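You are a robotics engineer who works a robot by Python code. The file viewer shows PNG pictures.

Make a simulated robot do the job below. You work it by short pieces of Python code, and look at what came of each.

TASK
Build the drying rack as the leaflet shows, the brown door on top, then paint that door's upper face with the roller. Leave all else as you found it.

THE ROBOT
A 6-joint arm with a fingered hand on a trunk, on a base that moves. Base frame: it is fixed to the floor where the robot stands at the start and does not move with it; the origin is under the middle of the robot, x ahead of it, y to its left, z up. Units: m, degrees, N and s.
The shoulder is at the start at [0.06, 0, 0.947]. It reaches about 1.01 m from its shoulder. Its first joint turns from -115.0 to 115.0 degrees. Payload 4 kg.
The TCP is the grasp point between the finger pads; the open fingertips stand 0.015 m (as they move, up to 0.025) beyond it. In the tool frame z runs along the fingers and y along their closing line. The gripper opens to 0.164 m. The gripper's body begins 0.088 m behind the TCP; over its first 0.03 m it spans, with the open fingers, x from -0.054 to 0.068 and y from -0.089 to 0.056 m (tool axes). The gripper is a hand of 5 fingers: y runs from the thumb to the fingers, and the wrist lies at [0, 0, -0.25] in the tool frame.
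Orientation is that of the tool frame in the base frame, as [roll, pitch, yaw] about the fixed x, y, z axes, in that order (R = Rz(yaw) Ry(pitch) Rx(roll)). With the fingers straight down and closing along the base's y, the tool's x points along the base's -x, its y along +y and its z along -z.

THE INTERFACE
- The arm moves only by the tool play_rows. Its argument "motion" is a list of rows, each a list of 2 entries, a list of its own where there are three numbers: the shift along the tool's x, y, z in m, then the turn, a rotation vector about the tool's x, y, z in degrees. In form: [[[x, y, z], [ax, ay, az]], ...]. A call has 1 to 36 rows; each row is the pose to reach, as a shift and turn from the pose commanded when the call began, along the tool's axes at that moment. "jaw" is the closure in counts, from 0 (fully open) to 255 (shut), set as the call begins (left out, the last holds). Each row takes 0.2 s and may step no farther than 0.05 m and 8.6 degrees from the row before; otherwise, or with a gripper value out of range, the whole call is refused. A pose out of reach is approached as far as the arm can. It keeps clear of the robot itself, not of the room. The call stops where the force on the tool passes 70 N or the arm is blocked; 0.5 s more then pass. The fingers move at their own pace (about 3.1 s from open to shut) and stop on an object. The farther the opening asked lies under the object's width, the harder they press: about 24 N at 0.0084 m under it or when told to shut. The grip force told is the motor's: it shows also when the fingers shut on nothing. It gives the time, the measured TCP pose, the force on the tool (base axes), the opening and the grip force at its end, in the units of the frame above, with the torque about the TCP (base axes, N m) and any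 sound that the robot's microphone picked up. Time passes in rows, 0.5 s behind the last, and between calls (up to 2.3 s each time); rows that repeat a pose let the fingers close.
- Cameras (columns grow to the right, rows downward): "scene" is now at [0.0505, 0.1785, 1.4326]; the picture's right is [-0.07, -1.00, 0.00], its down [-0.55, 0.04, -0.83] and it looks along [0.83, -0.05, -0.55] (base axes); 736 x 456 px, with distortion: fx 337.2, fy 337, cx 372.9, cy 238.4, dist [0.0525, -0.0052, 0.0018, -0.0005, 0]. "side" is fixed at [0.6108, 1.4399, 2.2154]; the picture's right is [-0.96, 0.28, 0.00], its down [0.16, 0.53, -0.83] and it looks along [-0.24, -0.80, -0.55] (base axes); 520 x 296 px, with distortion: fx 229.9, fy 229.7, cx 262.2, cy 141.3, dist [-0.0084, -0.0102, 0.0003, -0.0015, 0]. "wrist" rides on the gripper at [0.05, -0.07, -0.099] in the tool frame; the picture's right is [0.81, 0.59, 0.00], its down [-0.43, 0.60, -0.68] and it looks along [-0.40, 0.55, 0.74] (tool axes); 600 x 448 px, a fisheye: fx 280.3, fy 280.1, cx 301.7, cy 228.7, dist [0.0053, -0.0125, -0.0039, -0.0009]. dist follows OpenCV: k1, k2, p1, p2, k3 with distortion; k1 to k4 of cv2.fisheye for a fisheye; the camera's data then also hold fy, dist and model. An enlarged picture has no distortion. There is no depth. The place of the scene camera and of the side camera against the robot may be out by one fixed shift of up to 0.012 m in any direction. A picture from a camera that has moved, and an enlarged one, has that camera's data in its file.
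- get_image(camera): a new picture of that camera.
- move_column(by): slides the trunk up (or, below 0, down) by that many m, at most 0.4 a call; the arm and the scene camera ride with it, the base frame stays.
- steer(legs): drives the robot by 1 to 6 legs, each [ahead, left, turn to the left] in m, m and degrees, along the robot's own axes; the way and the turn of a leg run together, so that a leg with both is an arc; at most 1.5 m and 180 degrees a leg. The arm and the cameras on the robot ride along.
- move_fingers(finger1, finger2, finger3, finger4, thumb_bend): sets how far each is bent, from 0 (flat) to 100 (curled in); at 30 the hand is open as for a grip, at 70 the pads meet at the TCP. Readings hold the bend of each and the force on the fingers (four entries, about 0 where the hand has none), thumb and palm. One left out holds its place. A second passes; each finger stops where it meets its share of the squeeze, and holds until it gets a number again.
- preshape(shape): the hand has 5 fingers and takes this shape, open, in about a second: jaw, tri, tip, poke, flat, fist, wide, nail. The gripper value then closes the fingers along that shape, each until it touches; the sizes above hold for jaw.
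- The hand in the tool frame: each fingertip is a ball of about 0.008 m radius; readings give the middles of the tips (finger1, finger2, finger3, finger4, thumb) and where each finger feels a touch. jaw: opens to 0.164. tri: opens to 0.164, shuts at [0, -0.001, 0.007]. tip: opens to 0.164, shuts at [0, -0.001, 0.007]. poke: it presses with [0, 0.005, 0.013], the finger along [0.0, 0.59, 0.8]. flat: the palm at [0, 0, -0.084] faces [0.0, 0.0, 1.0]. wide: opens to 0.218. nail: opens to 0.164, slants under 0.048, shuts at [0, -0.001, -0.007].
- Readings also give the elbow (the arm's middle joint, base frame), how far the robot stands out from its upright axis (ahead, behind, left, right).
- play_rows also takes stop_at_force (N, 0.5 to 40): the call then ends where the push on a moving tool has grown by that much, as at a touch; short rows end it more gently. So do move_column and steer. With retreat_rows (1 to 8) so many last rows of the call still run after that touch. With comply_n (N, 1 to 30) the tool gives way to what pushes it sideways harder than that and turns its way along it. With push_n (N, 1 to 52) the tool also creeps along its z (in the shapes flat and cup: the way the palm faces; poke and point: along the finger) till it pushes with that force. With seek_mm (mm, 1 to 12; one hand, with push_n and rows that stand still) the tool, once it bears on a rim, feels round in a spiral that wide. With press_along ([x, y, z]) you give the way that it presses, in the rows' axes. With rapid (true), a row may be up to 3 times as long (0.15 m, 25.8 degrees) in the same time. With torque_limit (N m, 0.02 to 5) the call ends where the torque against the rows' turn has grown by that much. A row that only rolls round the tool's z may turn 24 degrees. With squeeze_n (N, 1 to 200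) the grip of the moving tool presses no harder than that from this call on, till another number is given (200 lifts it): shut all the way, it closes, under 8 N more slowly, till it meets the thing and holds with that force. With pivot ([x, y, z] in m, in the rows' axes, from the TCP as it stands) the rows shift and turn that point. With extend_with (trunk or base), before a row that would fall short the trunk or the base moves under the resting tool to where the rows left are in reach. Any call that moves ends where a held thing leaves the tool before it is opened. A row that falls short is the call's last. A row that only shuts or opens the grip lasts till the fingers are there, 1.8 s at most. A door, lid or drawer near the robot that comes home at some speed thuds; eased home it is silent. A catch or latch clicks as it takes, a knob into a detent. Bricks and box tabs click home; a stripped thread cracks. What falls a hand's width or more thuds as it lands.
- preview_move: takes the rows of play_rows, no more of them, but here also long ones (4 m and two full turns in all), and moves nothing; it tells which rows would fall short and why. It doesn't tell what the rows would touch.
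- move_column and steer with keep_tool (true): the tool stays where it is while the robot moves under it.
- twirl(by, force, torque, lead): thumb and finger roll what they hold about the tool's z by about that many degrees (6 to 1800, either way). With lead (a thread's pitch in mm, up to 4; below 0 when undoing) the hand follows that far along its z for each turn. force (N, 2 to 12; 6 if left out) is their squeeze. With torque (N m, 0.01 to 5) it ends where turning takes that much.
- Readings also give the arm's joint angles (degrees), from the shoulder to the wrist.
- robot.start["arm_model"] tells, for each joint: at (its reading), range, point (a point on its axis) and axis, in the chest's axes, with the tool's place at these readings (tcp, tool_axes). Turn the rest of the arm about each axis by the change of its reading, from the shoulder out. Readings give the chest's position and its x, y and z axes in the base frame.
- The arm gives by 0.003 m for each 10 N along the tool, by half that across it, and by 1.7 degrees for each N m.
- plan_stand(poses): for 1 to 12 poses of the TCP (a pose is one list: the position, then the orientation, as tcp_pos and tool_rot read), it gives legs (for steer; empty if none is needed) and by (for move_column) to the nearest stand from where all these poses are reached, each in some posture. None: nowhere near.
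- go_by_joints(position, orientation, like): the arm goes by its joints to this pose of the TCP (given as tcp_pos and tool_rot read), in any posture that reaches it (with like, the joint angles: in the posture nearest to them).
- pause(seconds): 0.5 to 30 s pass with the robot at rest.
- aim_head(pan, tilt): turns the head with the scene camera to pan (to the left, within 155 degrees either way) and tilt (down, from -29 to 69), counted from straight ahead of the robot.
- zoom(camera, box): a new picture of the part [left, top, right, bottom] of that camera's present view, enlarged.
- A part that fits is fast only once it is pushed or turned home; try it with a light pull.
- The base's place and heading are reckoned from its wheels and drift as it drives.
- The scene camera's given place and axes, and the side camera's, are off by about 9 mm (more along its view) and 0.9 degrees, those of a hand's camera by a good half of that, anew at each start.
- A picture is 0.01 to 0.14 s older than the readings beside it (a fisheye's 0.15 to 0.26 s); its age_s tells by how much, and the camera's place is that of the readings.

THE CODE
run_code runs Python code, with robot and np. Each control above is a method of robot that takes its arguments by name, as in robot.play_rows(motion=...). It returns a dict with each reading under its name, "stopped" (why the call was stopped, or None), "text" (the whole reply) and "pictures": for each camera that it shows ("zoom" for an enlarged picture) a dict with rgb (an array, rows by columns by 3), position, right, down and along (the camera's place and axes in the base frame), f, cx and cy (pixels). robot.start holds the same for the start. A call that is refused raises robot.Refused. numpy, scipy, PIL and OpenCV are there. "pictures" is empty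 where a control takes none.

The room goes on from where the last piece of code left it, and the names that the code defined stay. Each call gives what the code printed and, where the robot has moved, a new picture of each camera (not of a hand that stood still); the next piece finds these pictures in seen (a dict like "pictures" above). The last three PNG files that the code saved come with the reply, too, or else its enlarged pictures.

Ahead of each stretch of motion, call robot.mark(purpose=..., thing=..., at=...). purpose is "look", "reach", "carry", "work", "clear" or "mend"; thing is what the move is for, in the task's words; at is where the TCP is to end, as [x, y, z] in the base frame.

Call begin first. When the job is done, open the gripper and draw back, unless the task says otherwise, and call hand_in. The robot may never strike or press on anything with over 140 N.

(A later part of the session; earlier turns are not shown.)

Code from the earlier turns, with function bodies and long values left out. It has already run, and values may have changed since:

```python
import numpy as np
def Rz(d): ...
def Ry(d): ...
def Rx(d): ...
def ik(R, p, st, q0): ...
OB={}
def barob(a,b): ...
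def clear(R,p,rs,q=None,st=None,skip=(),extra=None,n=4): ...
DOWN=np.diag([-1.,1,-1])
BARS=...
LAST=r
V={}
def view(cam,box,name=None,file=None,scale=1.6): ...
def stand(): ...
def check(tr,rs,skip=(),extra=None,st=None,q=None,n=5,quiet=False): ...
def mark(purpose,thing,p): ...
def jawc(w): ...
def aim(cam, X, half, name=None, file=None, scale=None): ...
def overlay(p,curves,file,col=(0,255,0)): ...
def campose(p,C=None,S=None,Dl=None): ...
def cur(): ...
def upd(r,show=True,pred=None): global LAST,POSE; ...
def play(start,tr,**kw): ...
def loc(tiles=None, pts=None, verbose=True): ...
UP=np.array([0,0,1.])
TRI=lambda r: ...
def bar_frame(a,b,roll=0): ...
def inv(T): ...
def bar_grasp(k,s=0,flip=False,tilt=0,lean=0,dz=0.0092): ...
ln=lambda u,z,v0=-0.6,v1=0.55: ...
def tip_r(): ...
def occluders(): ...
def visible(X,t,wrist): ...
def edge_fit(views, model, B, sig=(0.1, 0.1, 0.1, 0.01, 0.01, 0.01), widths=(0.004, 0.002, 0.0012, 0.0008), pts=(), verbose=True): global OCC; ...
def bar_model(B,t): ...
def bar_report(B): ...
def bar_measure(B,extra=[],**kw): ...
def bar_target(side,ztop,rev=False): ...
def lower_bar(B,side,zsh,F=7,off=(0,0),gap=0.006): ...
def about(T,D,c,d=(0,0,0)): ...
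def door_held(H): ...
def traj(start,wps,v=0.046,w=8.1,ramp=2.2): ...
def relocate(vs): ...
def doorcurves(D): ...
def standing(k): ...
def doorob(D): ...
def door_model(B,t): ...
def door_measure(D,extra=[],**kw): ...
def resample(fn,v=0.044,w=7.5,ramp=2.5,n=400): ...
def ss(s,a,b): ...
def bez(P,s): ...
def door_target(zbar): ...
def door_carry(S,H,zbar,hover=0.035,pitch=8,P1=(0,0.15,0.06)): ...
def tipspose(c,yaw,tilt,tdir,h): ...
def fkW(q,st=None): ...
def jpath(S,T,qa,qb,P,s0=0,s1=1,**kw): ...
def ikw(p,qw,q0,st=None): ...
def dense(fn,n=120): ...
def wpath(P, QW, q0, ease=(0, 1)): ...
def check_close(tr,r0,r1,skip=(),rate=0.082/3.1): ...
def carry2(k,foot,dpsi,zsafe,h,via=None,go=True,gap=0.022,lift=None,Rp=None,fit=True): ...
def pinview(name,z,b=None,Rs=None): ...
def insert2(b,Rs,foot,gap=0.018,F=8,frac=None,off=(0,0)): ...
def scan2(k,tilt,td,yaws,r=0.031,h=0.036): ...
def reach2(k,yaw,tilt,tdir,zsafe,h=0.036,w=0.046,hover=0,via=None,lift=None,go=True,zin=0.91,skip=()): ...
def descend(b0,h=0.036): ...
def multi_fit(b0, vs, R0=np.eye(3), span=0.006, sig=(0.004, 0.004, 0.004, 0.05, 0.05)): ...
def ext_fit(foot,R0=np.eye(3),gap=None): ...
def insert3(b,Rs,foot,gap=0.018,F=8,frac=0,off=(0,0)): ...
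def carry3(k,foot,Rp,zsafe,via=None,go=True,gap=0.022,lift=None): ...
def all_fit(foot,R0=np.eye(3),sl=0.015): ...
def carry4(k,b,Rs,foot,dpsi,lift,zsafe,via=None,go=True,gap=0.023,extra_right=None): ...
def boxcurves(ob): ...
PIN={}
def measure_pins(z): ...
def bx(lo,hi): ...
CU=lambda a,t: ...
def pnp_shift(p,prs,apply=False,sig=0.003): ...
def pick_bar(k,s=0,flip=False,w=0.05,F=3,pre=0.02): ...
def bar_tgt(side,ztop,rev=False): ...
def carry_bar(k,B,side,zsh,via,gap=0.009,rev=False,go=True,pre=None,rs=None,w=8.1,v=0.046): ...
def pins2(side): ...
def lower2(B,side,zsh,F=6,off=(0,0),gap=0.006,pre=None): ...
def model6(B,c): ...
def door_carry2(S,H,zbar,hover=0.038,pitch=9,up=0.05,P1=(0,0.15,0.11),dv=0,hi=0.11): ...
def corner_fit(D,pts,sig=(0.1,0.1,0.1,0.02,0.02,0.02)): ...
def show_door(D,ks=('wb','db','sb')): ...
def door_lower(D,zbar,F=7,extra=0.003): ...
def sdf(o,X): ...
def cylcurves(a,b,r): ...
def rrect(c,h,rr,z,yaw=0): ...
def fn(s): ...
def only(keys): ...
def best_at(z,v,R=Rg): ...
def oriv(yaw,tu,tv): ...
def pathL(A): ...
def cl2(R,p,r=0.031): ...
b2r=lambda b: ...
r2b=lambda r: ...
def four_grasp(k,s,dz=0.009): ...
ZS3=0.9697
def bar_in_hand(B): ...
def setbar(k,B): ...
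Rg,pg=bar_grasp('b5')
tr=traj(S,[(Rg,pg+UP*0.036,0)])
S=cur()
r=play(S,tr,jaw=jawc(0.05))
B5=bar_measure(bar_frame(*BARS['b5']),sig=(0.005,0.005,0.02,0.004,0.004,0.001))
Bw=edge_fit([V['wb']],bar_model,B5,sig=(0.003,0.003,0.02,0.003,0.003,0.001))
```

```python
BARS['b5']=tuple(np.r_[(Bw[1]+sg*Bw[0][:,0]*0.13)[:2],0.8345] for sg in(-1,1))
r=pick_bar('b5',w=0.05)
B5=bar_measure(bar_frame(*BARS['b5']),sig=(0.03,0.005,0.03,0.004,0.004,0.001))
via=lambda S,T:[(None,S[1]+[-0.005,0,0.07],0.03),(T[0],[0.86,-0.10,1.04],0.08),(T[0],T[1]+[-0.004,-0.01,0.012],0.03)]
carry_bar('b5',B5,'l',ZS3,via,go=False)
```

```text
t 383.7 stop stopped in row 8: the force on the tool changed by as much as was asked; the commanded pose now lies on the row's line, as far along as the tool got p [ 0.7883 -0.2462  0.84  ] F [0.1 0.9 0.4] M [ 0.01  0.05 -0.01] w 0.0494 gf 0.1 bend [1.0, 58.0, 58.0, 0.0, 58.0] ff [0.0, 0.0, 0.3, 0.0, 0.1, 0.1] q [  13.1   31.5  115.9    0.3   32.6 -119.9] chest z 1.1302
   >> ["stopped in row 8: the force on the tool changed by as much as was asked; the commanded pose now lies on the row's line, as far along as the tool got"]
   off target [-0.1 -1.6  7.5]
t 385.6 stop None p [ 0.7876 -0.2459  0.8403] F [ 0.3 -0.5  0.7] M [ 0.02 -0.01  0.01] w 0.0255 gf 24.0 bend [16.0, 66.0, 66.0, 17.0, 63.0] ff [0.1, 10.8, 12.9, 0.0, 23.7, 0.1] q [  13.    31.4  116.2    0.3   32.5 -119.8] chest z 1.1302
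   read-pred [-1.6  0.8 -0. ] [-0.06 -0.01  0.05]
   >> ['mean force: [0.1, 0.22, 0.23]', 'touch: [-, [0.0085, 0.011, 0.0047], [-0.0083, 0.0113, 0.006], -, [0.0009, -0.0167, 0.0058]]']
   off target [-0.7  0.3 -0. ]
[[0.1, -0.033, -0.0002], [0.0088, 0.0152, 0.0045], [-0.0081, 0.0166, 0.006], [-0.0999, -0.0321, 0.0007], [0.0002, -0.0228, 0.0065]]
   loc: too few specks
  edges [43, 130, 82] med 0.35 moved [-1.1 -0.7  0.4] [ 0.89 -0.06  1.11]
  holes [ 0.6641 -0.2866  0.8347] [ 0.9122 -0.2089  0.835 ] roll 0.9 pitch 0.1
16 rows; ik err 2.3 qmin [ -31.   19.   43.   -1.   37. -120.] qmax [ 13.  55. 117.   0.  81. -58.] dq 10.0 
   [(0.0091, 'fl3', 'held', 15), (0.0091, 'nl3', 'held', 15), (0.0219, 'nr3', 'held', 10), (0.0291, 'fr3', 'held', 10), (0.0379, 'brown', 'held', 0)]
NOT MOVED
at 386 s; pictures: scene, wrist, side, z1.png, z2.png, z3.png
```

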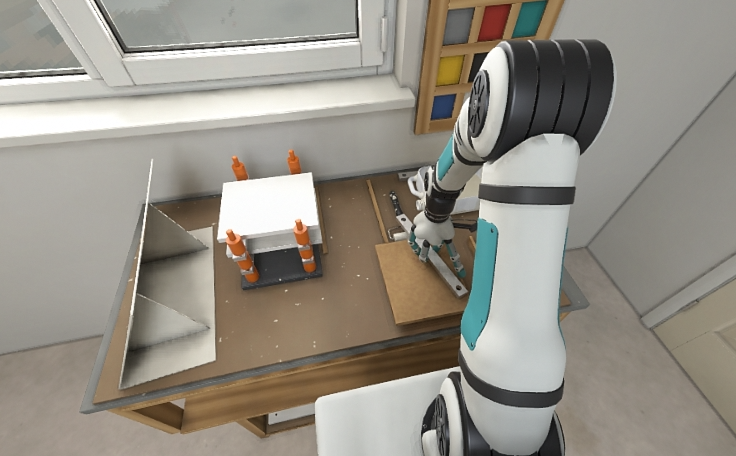

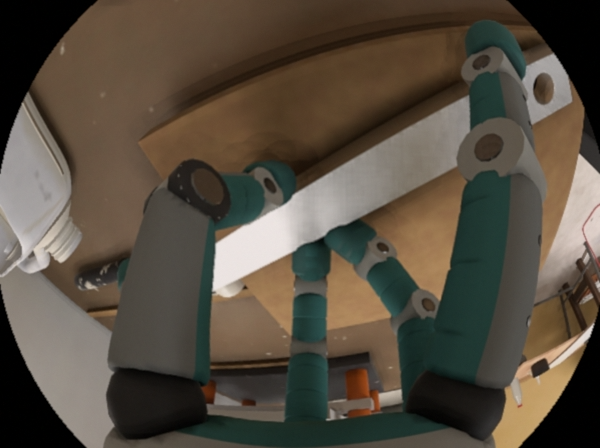

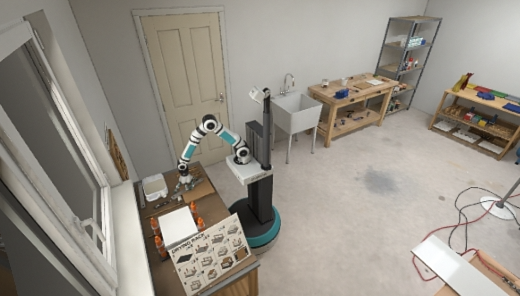

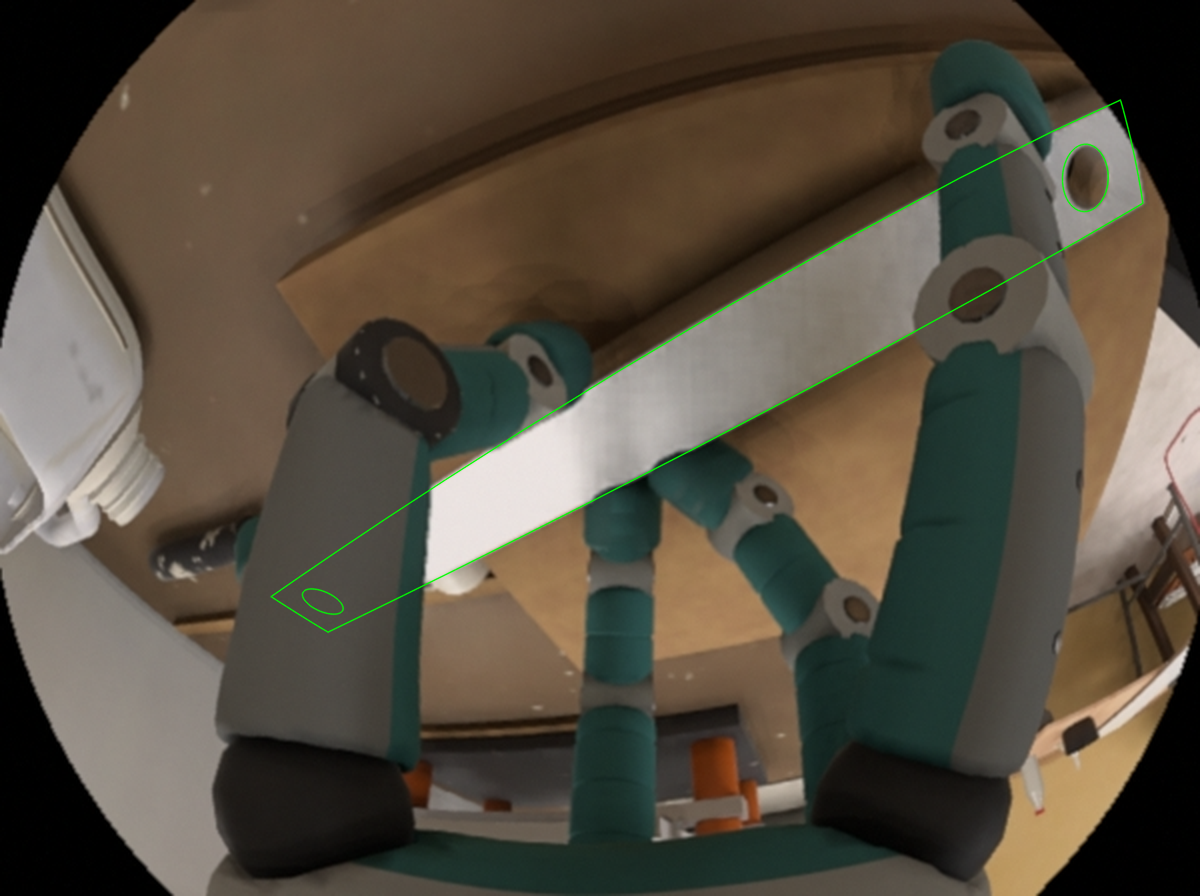

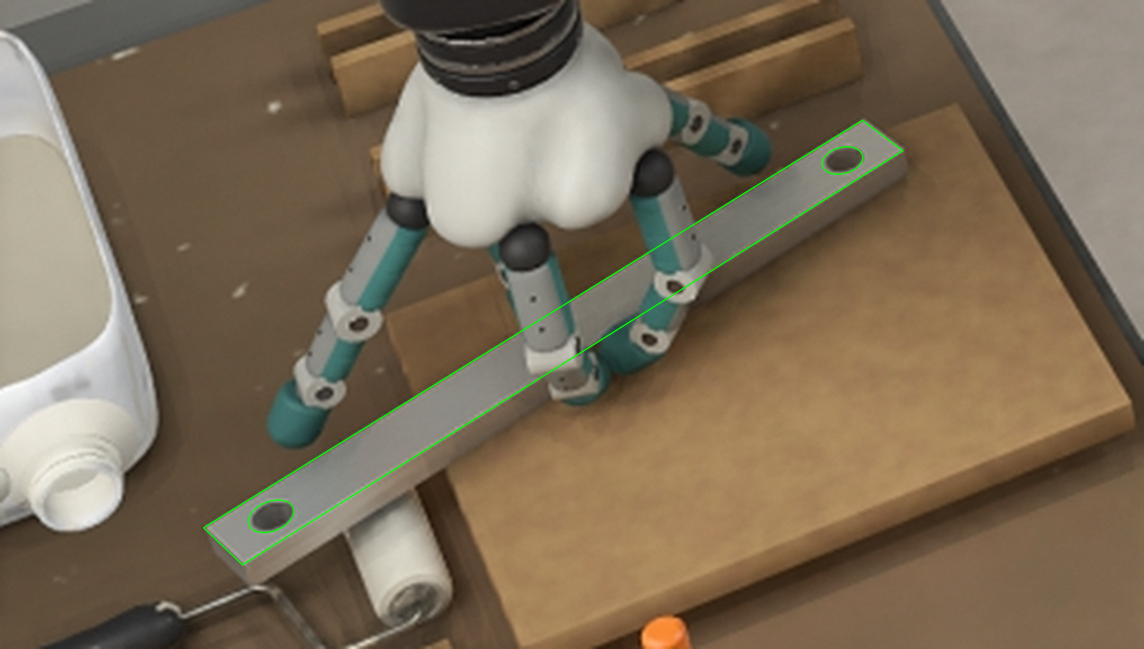

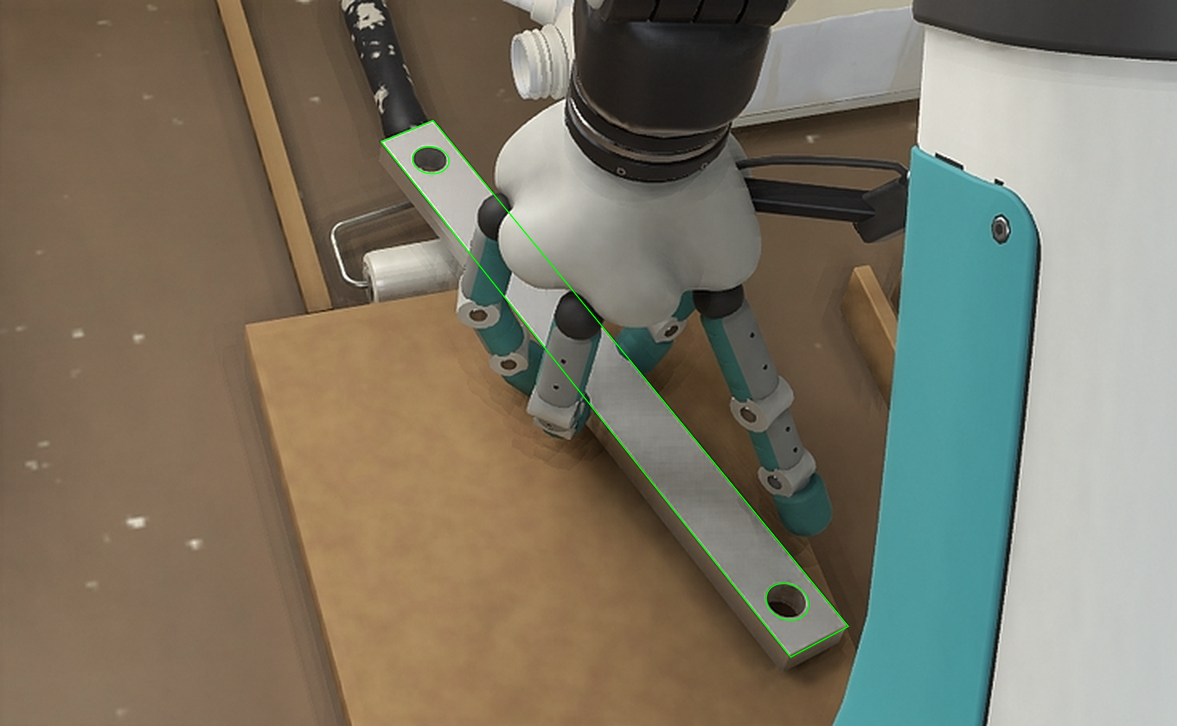

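```python
via=lambda S,T:[(None,S[1]+[-0.003,0,0.06],0.025,0.03),(T[0],[0.88,-0.09,1.035],0.08),(T[0],T[1]+[0,-0.004,0.016],0.03)]
B=carry_bar('b5',B5,'r',ZS3,via,v=0.04)
if B is not None:
    print(LAST['fingertips']);B5=bar_measure(B,extra=pins2('r'));print(PIN['nr'],PIN['fr'])
```

```text
15 rows; ik err 0.0 qmin [ -20.   21.   68.   -1.   35. -120.] qmax [ 13.  41. 117.   0.  72. -70.] dq 6.0 
   [(0.0091, 'fr3', 'held', 14), (0.0091, 'nr3', 'held', 14), (0.0231, 'brown', 'held', 0), (0.0307, 'roller', 'held', 0), (0.0455, 'sill', 'held', 13)]
t 389.9 stop None p [0.9497 0.0806 1.0261] F [ 0.5  0.6 -1.2] M [-0.    0.03 -0.02] w 0.0263 gf 23.3 bend [27.0, 66.0, 66.0, 20.0, 63.0] ff [0.0, 13.3, 15.5, 0.0, 28.7, 0.1] q [-19.8  41.3  67.3  -0.7  71.7 -69.2] chest z 1.1296
   read-pred [1.6 1.5 0.8] [ 0.05  0.16 -0.44]
   >> ['touch: [-, [0.0098, 0.0104, 0.0061], [-0.0095, 0.0096, 0.0054], -, [0.0, -0.0179, 0.0059]]']
   off target [0.7 1.  0. ]
   loc 6 specks rms 0.37 delta [-0.2  2.1 -1.3] [ 0.04 -0.01  0.15] sd [0.5 0.7 0.4] p [0.9495 0.0827 1.0248]
[[0.0883, -0.0291, 0.005], [0.0112, 0.015, 0.0051], [-0.0102, 0.0155, 0.0068], [-0.0947, -0.031, 0.003], [-0.0005, -0.0228, 0.0077]]
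  edges [54, 129, 53] med 0.48 moved [ 1.4 -2.9  1.5] [ 0.51  0.59 -1.33]
  holes [0.821  0.0798 1.0224] [1.0809 0.0757 1.0194] roll 0.6 pitch -0.6
[0.8194 0.0765 0.9977] [1.0787 0.0787 0.9979]
at 390 s; pictures: scene, wrist, side, z1.png, z2.png, z3.png
```

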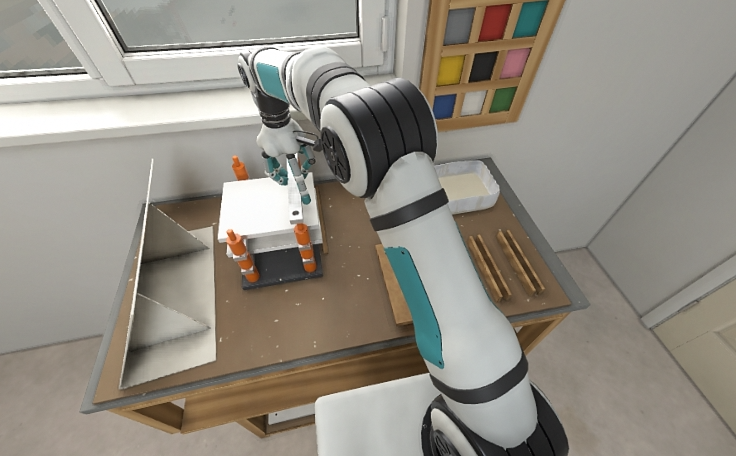

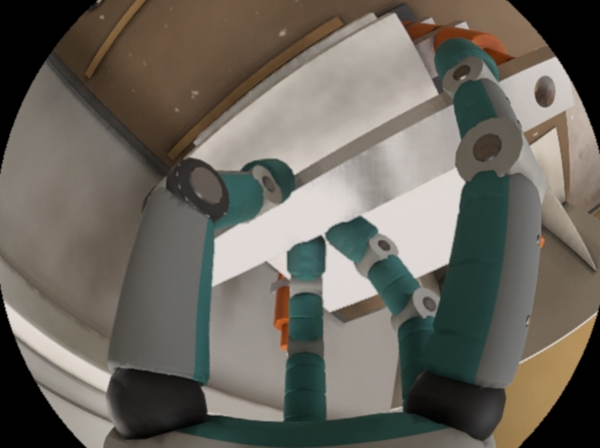

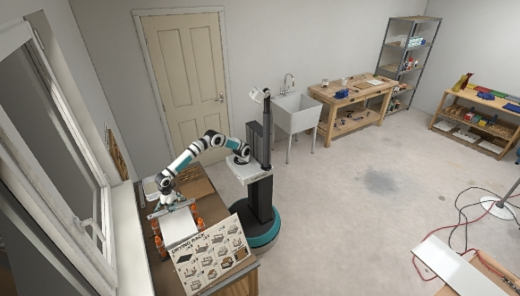

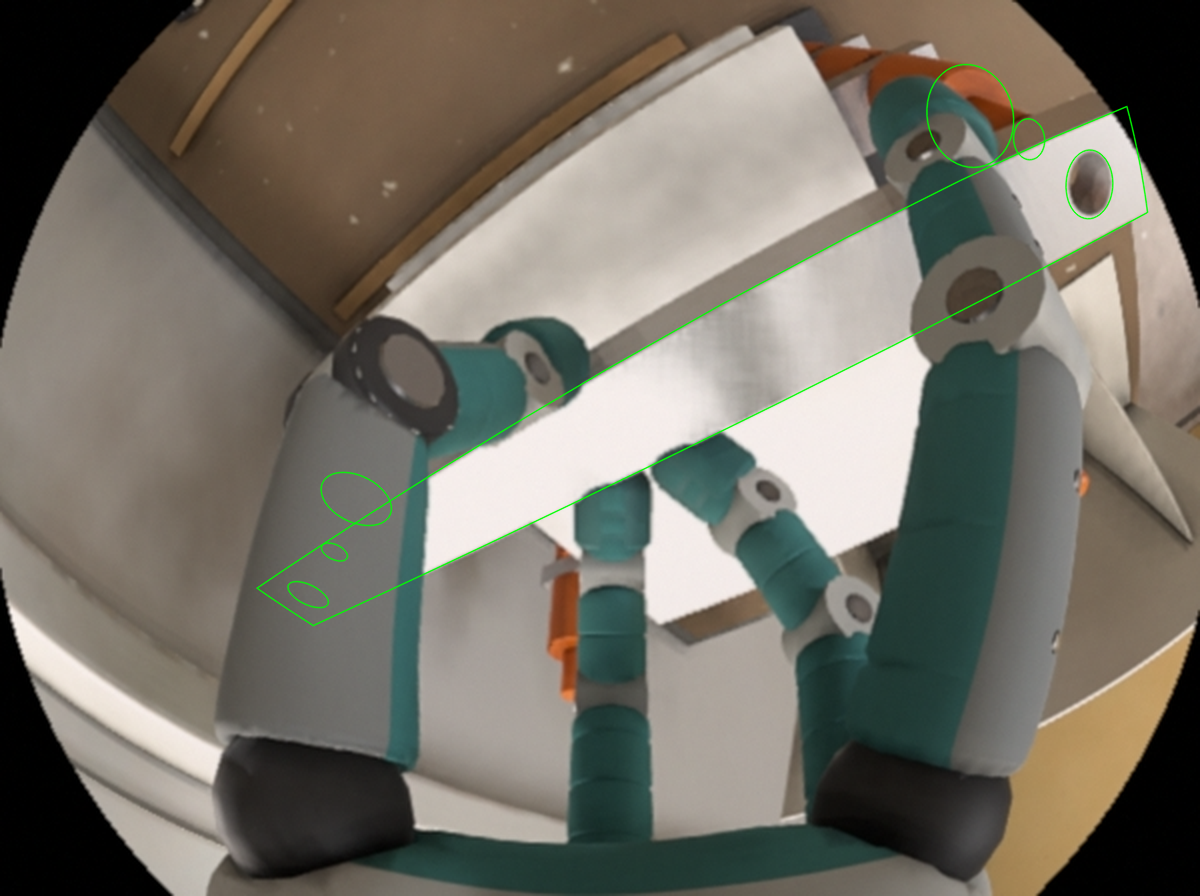

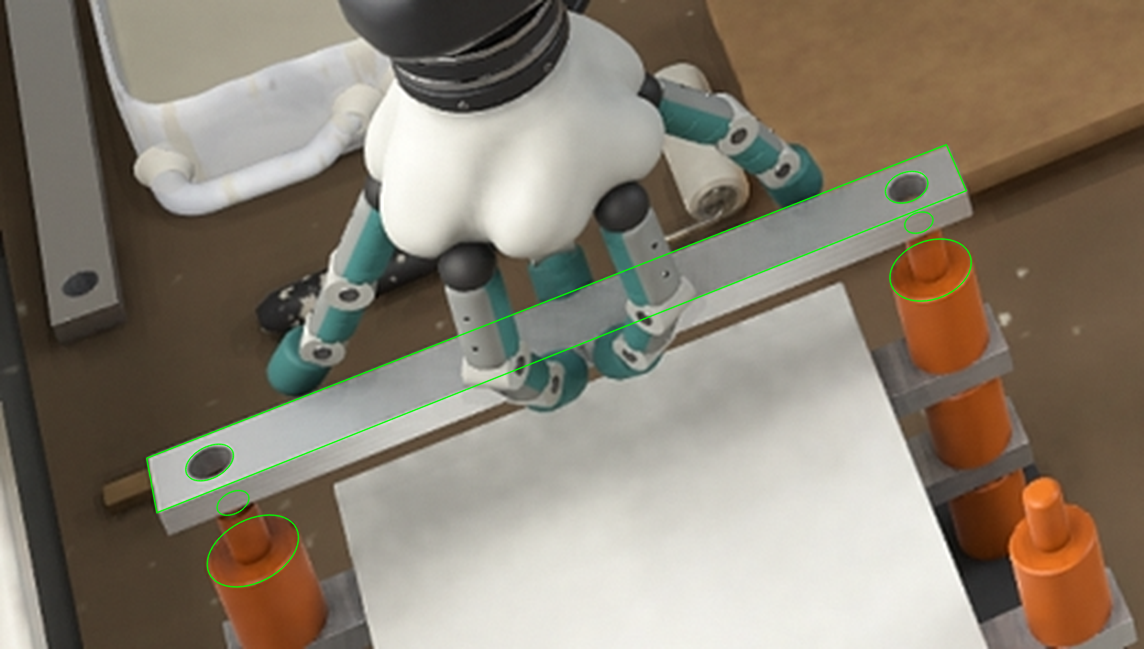

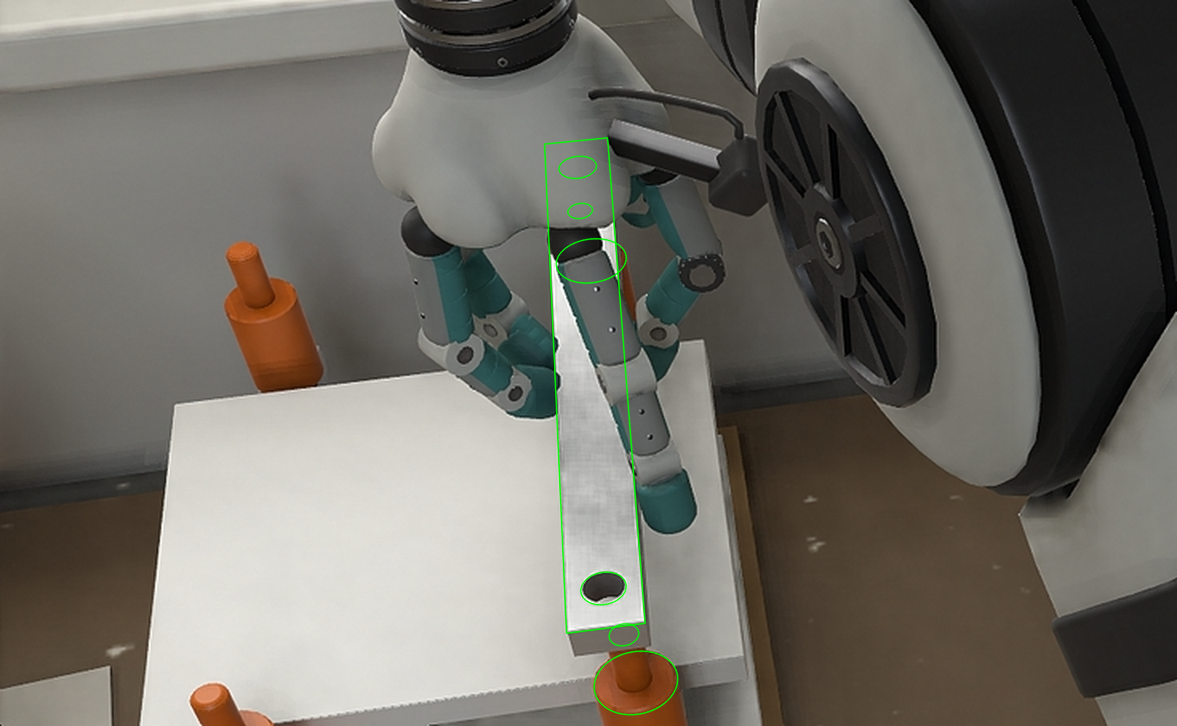

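```python
B=lower2(B5,'r',ZS3)
B5=bar_measure(B,extra=pins2('r'));print(LAST['fingertips'])
```

```text
t 393.1 stop stopped in row 12: the force on the tool changed by as much as was asked; the commanded pose now lies on the row's line, as far along as the tool got p [0.9496 0.0793 0.9888] F [0.7 1.4 0.4] M [0.04 0.01 0.02] w 0.0262 gf 24.0 bend [27.0, 65.0, 65.0, 20.0, 63.0] ff [0.0, 13.7, 16.6, 0.0, 28.5, 0.1] q [-19.9  42.   71.4  -1.2  66.  -70.3] chest z 1.1296
   >> ['touch: [-, [0.0123, 0.0095, 0.0061], [-0.0111, 0.01, 0.0075], -, [0.0, -0.0179, 0.0062]]', "stopped in row 12: the force on the tool changed by as much as was asked; the commanded pose now lies on the row's line, as far along as the tool got"]
   off target [ 2.2 -3.3  5.2]
   loc 4 specks rms 0.38 delta [-1.8  1.6  0.1] [0.03 0.06 0.  ] sd [0.6 0.6 0.5] p [0.9478 0.0809 0.9888]
   above seat [ 0.4 -1.6  1.3]
  edges [50, 122, 51] med 0.49 moved [-0.   0.1 -0.6] [-0.8   0.38  0.1 ]
  holes [0.8193 0.0756 0.9848] [1.0793 0.0766 0.984 ] roll -0.4 pitch -0.2
[[0.0883, -0.0291, 0.005], [0.0121, 0.015, 0.0059], [-0.0107, 0.0145, 0.0066], [-0.0947, -0.031, 0.003], [-0.0005, -0.0228, 0.0077]]
at 393 s; pictures: scene, wrist, side, z1.png, z2.png, z3.png
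```

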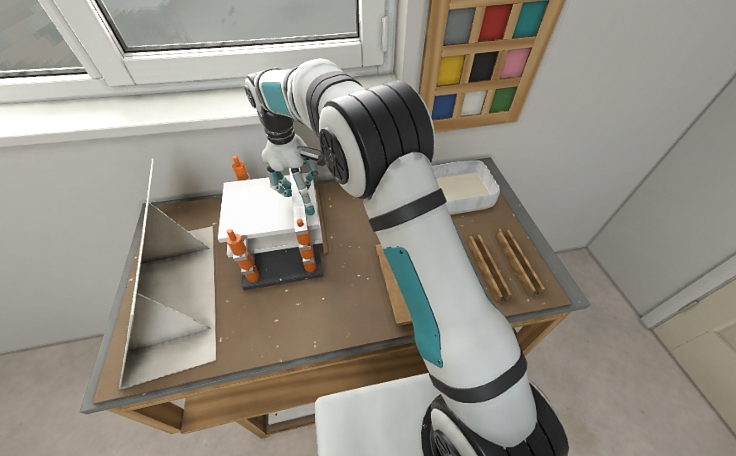

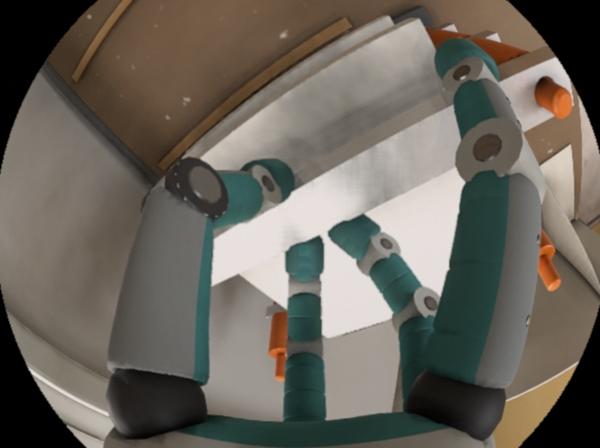

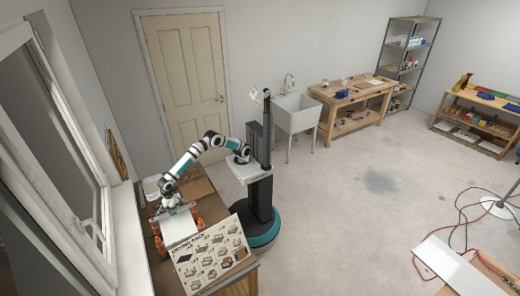

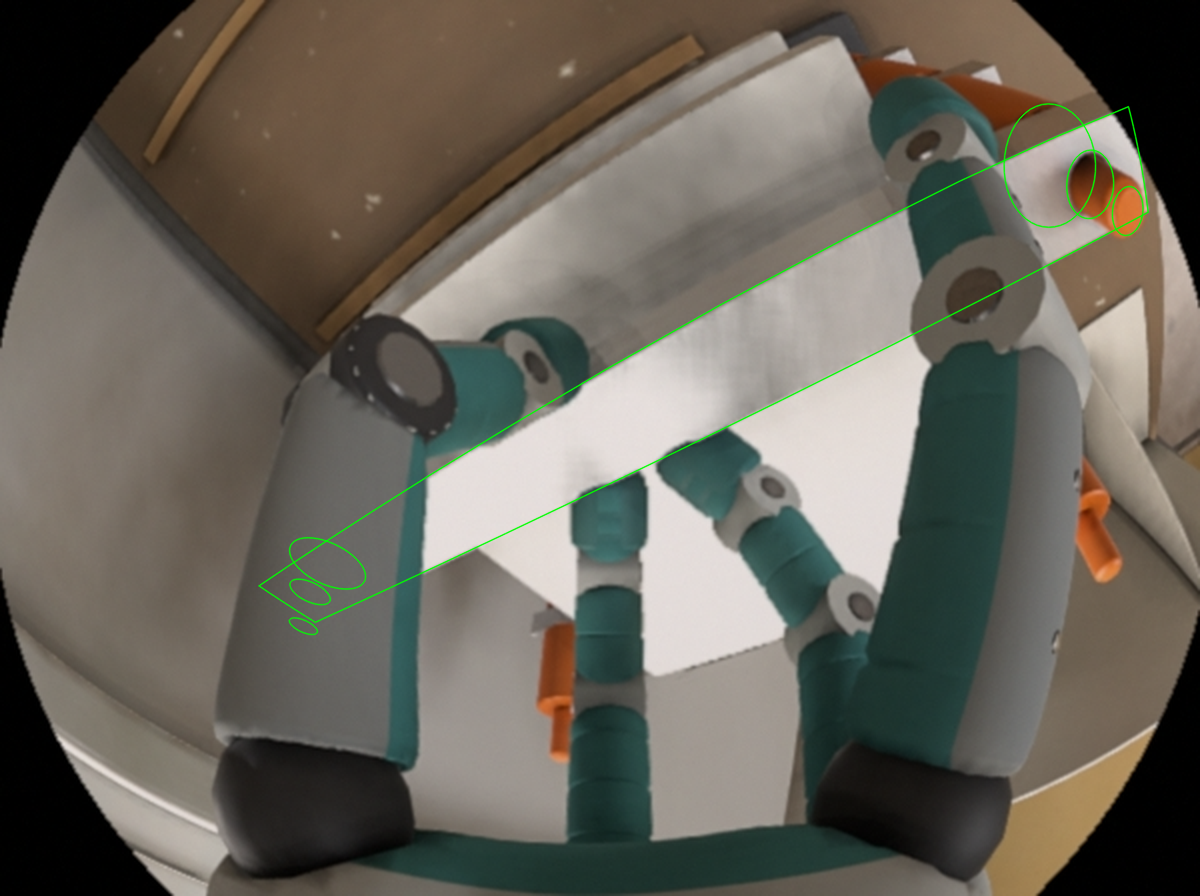

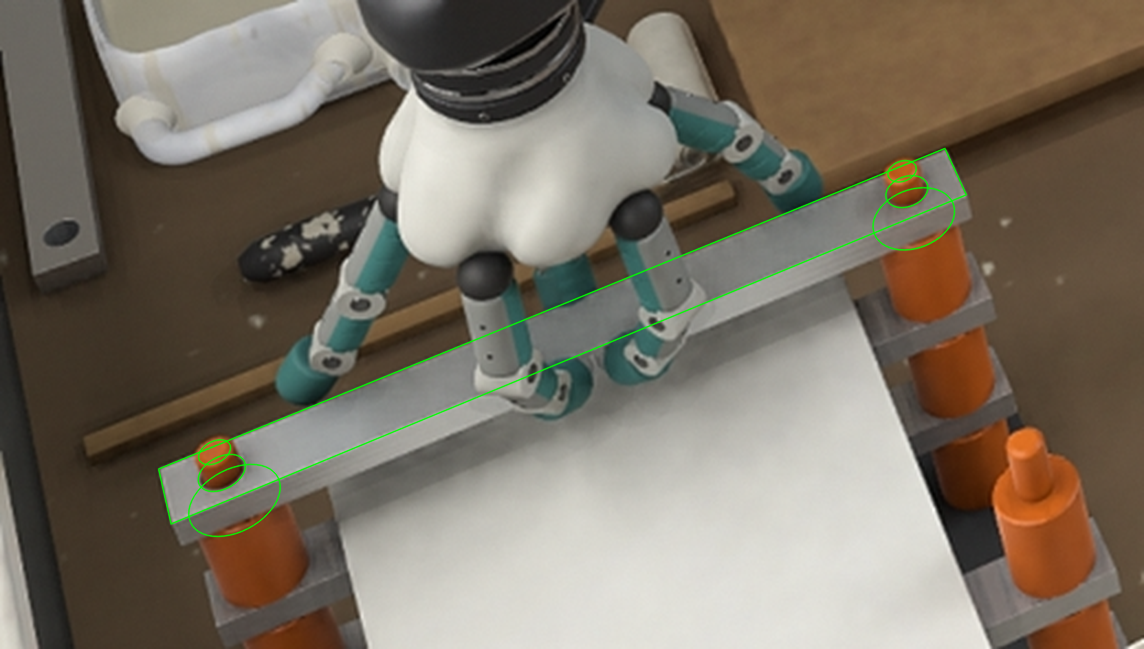

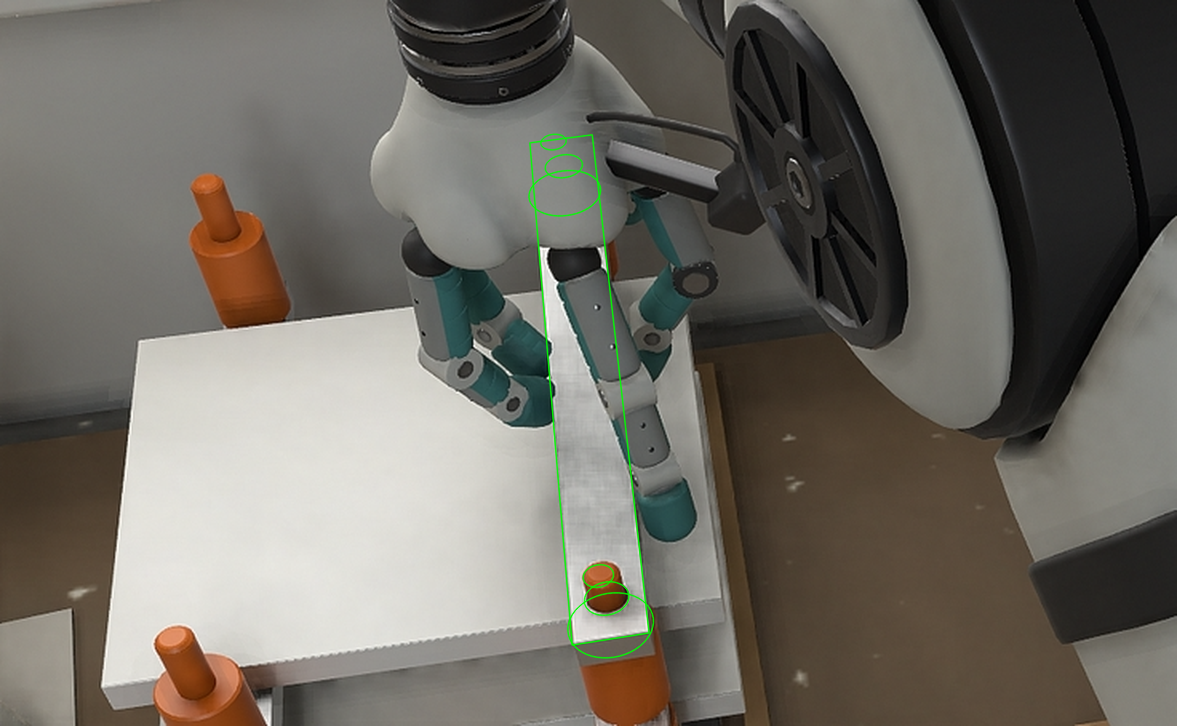

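```python
ZB3=0.984
OB['br3']=barob(np.r_[PIN['nr'][:2],ZB3],np.r_[PIN['fr'][:2],ZB3])
B3=bar_frame(*BARS['b3'])
vs=[aim('side',B3[1],0.2,'db'),V['wb3a']]
B3=edge_fit(vs,bar_model,B3,sig=(0.003,0.003,0.02,0.004,0.004,0.0005));bar_report(B3);setbar('b3',B3)
tray_c=[rrect(o[1][:2],o[3][:2],o[4],o[1][2]+sg*o[3][2]) for o in OB['tray'][1][:2] for sg in(-1,1)]
overlay(vs[0],[c@B3[0].T+B3[1] for c in bar_model(B3,campose(vs[0])[1])]+tray_c+boxcurves(OB['stick2']),'z1.png')
hole=BARS['b3'][1]
def hook_pose(h,yaw,lean,roll,tip=(0,-0.09,0.007),dz=0.004):
    R=Rz(yaw)@Ry(-roll)@Rx(lean)@DOWN
    return R,np.array(h)+UP*dz-R@tip
RSH=[0.03,0.048,0.048,0.03,0.09]
for yaw in (18,25,32):
  for lean in (4,7):
    for roll in (5,8):
        T=hook_pose(hole,yaw,lean,roll);q,e=ik(*T,stand(),[0,70,30,0,70,-110]);print(yaw,lean,roll,T[1].round(3),(T[1]-T[0][:,2]*0.25).round(3),q.round(0),round(e,2),clear(*T,RSH,q,stand(),skip=('b3',))[:4])
```

```text
edges [122, 107] med 0.31 moved [ 0.4 -0.8  0.2] [-0.   -0.03  0.35]
  holes [ 1.1296 -0.5327  0.801 ] [ 1.1384 -0.2728  0.8011] roll -0.0 pitch 0.0
18 4 5 [ 1.11  -0.188  0.818] [ 1.094 -0.212  1.066] [   5.   89.   12.    6.   76. -115.] 4.05 [(-0.0012, 'sill', 'body'), (0.0036, 'roller', 'f1'), (0.0085, 'stick2', 't2'), (0.0086, 'bench', 't5')]
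18 4 8 [ 1.109 -0.188  0.818] [ 1.081 -0.216  1.065] [   6.   81.   25.    7.   68. -117.] 0.0 [(0.0014, 'roller', 'f1'), (0.007, 'stick2', 't2'), (0.0086, 'bench', 't5'), (0.0104, 'sill', 'body')]
18 7 5 [ 1.11  -0.189  0.823] [ 1.098 -0.225  1.07 ] [   6.   88.   12.    9.   77. -116.] 6.92 [(-0.0053, 'sill', 'body'), (0.007, 'roller', 'f1'), (0.0086, 'bench', 't5'), (0.0152, 'stick2', 't2')]
18 7 8 [ 1.109 -0.189  0.823] [ 1.085 -0.229  1.068] [   7.   87.   15.   10.   74. -118.] 0.0 [(0.0047, 'roller', 'f1'), (0.0064, 'sill', 'arm'), (0.0086, 'bench', 't5'), (0.0137, 'stick2', 't2')]
25 4 5 [ 1.1   -0.192  0.818] [ 1.087 -0.217  1.066] [   6.   89.   12.    6.   77. -122.] 0.34 [(-0.0004, 'roller', 't1'), (0.0057, 'sill', 'arm'), (0.0086, 'bench', 't5'), (0.0115, 'stick2', 't2')]
25 4 8 [ 1.099 -0.193  0.818] [ 1.075 -0.223  1.065] [   7.   78.   31.    8.   66. -125.] 0.0 [(-0.0018, 'roller', 't1'), (0.0086, 'bench', 't5'), (0.0103, 'stick2', 't2'), (0.0166, 'sill', 'arm')]
25 7 5 [ 1.1   -0.193  0.823] [ 1.093 -0.23   1.07 ] [   7.   88.   12.    9.   78. -124.] 4.12 [(0.0007, 'sill', 'body'), (0.0026, 'roller', 't1'), (0.0086, 'bench', 't5'), (0.0177, 'stick2', 't2')]
25 7 8 [ 1.099 -0.194  0.823] [ 1.08  -0.236  1.068] [   7.   82.   24.   11.   71. -126.] 0.0 [(0.0011, 'roller', 't1'), (0.0086, 'bench', 't5'), (0.0108, 'sill', 'arm'), (0.0164, 'stick2', 't2')]
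32 4 5 [ 1.09  -0.198  0.818] [ 1.081 -0.224  1.066] [   7.   82.   25.    7.   72. -131.] 0.0 [(-0.0041, 'roller', 't1'), (0.0086, 'bench', 't5'), (0.011, 'sill', 'arm'), (0.0133, 'stick2', 't3')]
32 4 8 [ 1.089 -0.198  0.818] [ 1.069 -0.231  1.065] [   7.   76.   35.    9.   65. -133.] 0.0 [(-0.0051, 'roller', 't1'), (0.0086, 'bench', 't5'), (0.0147, 'stick2', 't3'), (0.0152, 'tray', 'f1')]
32 7 5 [ 1.09  -0.199  0.823] [ 1.088 -0.236  1.07 ] [   7.   88.   12.    9.   80. -131.] 1.78 [(-0.0009, 'roller', 't1'), (0.0061, 'sill', 'body'), (0.0086, 'bench', 't5'), (0.0187, 'tray', 'f1')]
32 7 8 [ 1.089 -0.199  0.823] [ 1.076 -0.243  1.068] [   8.   80.   28.   11.   71. -134.] 0.0 [(-0.0022, 'roller', 't1'), (0.0086, 'bench', 't5'), (0.0145, 'sill', 'arm'), (0.0157, 'tray', 'f1')]
at 393 s; pictures: z1.png
```

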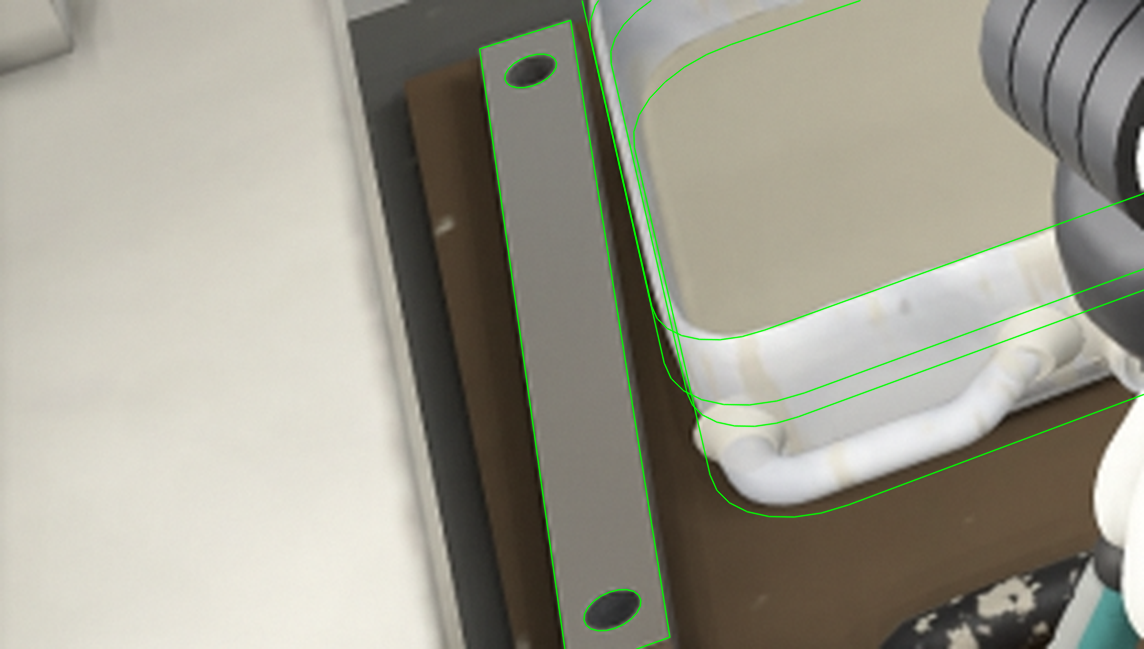

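```python
RSH=[0.02,0.048,0.048,0.02,0.09]
for yaw in (6,12,18):
  for lean in (7,10):
    for roll in (10,13):
        T=hook_pose(hole,yaw,lean,roll);q,e=ik(*T,stand(),[0,70,30,0,70,-110]);print(yaw,lean,roll,T[1].round(3),q.round(0),round(e,2),clear(*T,RSH,q,stand(),skip=('b3','bench'))[:3])
```

```text
6 7 10 [ 1.126 -0.185  0.822] [   6.   88.   13.    9.   71. -105.] 0.0 [(0.0037, 'sill', 'body'), (0.0125, 'stick2', 't2'), (0.0179, 'wall', 'f4')]
6 7 13 [ 1.125 -0.185  0.822] [   6.   77.   33.   11.   59. -108.] 0.0 [(0.0109, 'stick2', 't2'), (0.016, 'sill', 'body'), (0.0197, 'roller', 'f1')]
6 10 10 [ 1.125 -0.186  0.827] [   7.   88.   12.   13.   72. -107.] 1.34 [(0.0024, 'sill', 'body'), (0.0182, 'wall', 'f4'), (0.019, 'stick2', 't2')]
6 10 13 [ 1.124 -0.186  0.827] [   7.   78.   31.   15.   61. -111.] 0.0 [(0.0149, 'sill', 'body'), (0.0174, 'stick2', 't2'), (0.0214, 'roller', 'f1')]
12 7 10 [ 1.117 -0.187  0.822] [   7.   82.   24.   11.   67. -113.] 0.0 [(0.0093, 'sill', 'body'), (0.0125, 'stick2', 't2'), (0.0152, 'roller', 'f1')]
12 7 13 [ 1.116 -0.187  0.822] [   7.   76.   36.   13.   59. -115.] 0.0 [(0.0109, 'stick2', 't2'), (0.0135, 'roller', 'f1'), (0.0214, 'sill', 'body')]
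12 10 10 [ 1.116 -0.188  0.827] [   8.   86.   17.   13.   72. -114.] 0.0 [(0.0068, 'sill', 'body'), (0.0172, 'roller', 'f1'), (0.019, 'stick2', 't2')]
12 10 13 [ 1.115 -0.188  0.827] [   8.   77.   33.   16.   62. -118.] 0.0 [(0.0152, 'roller', 'f1'), (0.0174, 'stick2', 't2'), (0.019, 'sill', 'body')]
18 7 10 [ 1.108 -0.19   0.822] [   7.   79.   29.   12.   66. -120.] 0.0 [(0.0092, 'roller', 'f1'), (0.0126, 'stick2', 't2'), (0.0143, 'sill', 'body')]
18 7 13 [ 1.107 -0.19   0.822] [   8.   75.   39.   14.   59. -123.] 0.0 [(0.0074, 'roller', 'f1'), (0.0111, 'stick2', 't2'), (0.0248, 'tray', 'cam')]
18 10 10 [ 1.108 -0.191  0.827] [   8.   83.   22.   14.   71. -121.] 0.0 [(0.0103, 'sill', 'arm'), (0.012, 'roller', 'f1'), (0.0193, 'stick2', 't2')]
18 10 13 [ 1.107 -0.191  0.827] [   9.   76.   35.   17.   63. -125.] 0.0 [(0.0099, 'roller', 'f1'), (0.0177, 'stick2', 't2'), (0.0224, 'sill', 'arm')]
at 393 s; pictures: none, as the robot has not moved
```

```python
S=cur();Th=hook_pose(hole,12,7,13)
W1=(Th[0],np.array([1.06,-0.15,0.91]))
tr=traj(S,[(None,S[1]+UP*0.045,0.02,0.03),(None,[0.97,-0.04,1.02],0.05),(W1[0],W1[1],0)])
e,bb,q1=check(tr,TRI(0.034),skip=('br3',));print(min(clear(*T,TRI(0.034),skip=only(['br3']))[0] for T in tr))
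tr2=traj(W1,[(None,Th[1]+[-0.012,0.006,0.045],0.02),(None,Th[1]+[-0.003,0,0.02],0,0.02)])
e2,bb2,_=check(tr2,RSH,q=q1,st=stand())
if max(e,e2)<0.5 and min(bb[0][0],bb2[0][0])>0.006:
    mark('clear','bar',S[1]+UP*0.045)
    r=play(S,[S],jaw=jawc(0.052))
    if max(r['finger forces'])<1.5:
        mark('reach','bar',Th[1]);r=play(S,tr)
        r=robot.move_fingers(finger1=64,finger2=50,finger3=50,finger4=64,thumb_bend=30);upd(r)
        r=play(W1,tr2);loc();print(r['fingertips'])
        p=view('wrist',None,'wb',None,2)
        Bw=edge_fit([p],bar_model,B3,sig=(0.003,0.003,0.01,0.003,0.003,0.001));bar_report(Bw)
        overlay(p,[c@Bw[0].T+Bw[1] for c in bar_model(Bw,campose(p)[1])]+tray_c,'z1.png');aim('side',hole+UP*0.03,0.15,None,'z2.png')
```

```text
11 rows; ik err 0.0 qmin [ -20.   39.   65.   -1.   52. -114.] qmax [  4.  54.  73.  13.  70. -70.] dq 9.0 
   [(0.0164, 'wall', 't4', 10), (0.0225, 'nr3', 't1', 0), (0.0239, 'fr3', 't4', 0), (0.0388, 'door2', 't2', 0), (0.0397, 'sill', 'f4', 6)]
(0.008, 'br3', 't2')
6 rows; ik err 0.0 qmin [   5.   55.   39.   13.   53. -115.] qmax [   7.   73.   63.   13.   59. -115.] dq 8.0 
   [(0.0147, 'b3', 't5', 5), (0.0204, 'sill', 'body', 5), (0.0268, 'roller', 'f1', 5), (0.0286, 'bench', 't5', 5), (0.0298, 'tray', 't5', 3)]
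t 394.8 stop None p [0.9489 0.0791 0.9889] F [-0.3 -0.  -0.6] M [-0.    0.03  0.01] w 0.0521 gf 0.1 bend [7.0, 57.0, 57.0, 0.0, 57.0] ff [0.0, 0.0, 0.0, 0.0, 0.0, 0.0] q [-20.   42.2  71.1  -1.7  66.4 -70. ] chest z 1.1296
   read-pred [-1.7 -0.4  0.7] [-0.39  0.21 -0.02]
   >> ['mean force: [-0.05, 0.82, 0.67]']
   off target [-0.2 -0.7  0.1]
t 398.2 stop None p [ 1.0611 -0.1518  0.9105] F [ 0.4 -0.8  0.4] M [-0.    0.03  0.02] w 0.0521 gf 0.2 bend [8.0, 57.0, 57.0, 0.0, 57.0] ff [0.0, 0.1, 0.0, 0.1, 0.0, 0.0] q [   4.3   53.2   64.9   12.7   51.8 -113.9] chest z 1.131
   read-pred [ 0.4  0.6 -0.8] [-0.25 -0.22 -0.13]
   off target [ 0.2 -1.   0.5]
t 399.5 stop None p [ 1.0613 -0.1514  0.91  ] F [-0.2  0.8 -0.6] M [ 0.02 -0.    0.02] w 0.0773 gf 0.1 bend [35.0, 50.0, 50.0, 35.0, 35.0] ff [0.0, 0.1, 0.0, 0.0, 0.0, 0.0] q [   4.3   53.2   64.9   12.7   51.8 -113.9] chest z 1.131
   >> ['mean force: [-0.06, -0.22, 0.14]']
t 401.0 stop None p [ 1.1131 -0.1894  0.8429] F [-1.   0.7  0.1] M [-0.01 -0.01  0.  ] w 0.075 gf 0.0 bend [63.0, 50.0, 50.0, 63.0, 30.0] ff [0.1, 0.1, 0.0, 0.0, 0.1, 0.1] q [   7.    71.7   40.5   12.3   58.2 -115.3] chest z 1.131
   read-pred [-3.2 -0.4  1. ] [0.07 0.12 0.02]
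   off target [ 0.  -2.3  0.6]
   loc 2 specks rms 0.5 delta [-3.3  1.2  2.4] [ 0.01  0.04 -0.03] sd [0.2 0.4 0.5] p [ 1.1098 -0.1882  0.8453]
[[0.0201, -0.0071, 0.0069], [0.0294, 0.039, 0.0068], [-0.0285, 0.0389, 0.007], [-0.0203, -0.0059, 0.0072], [-0.0004, -0.0939, 0.0061]]
  edges [32] med 0.37 moved [ 0.1 -0.  -0.9] [-0.    0.02 -0.11]
  holes [ 1.1294 -0.5326  0.8001] [ 1.1387 -0.2728  0.8002] roll -0.0 pitch 0.0
at 401 s; pictures: scene, wrist, side, z1.png, z2.png
```

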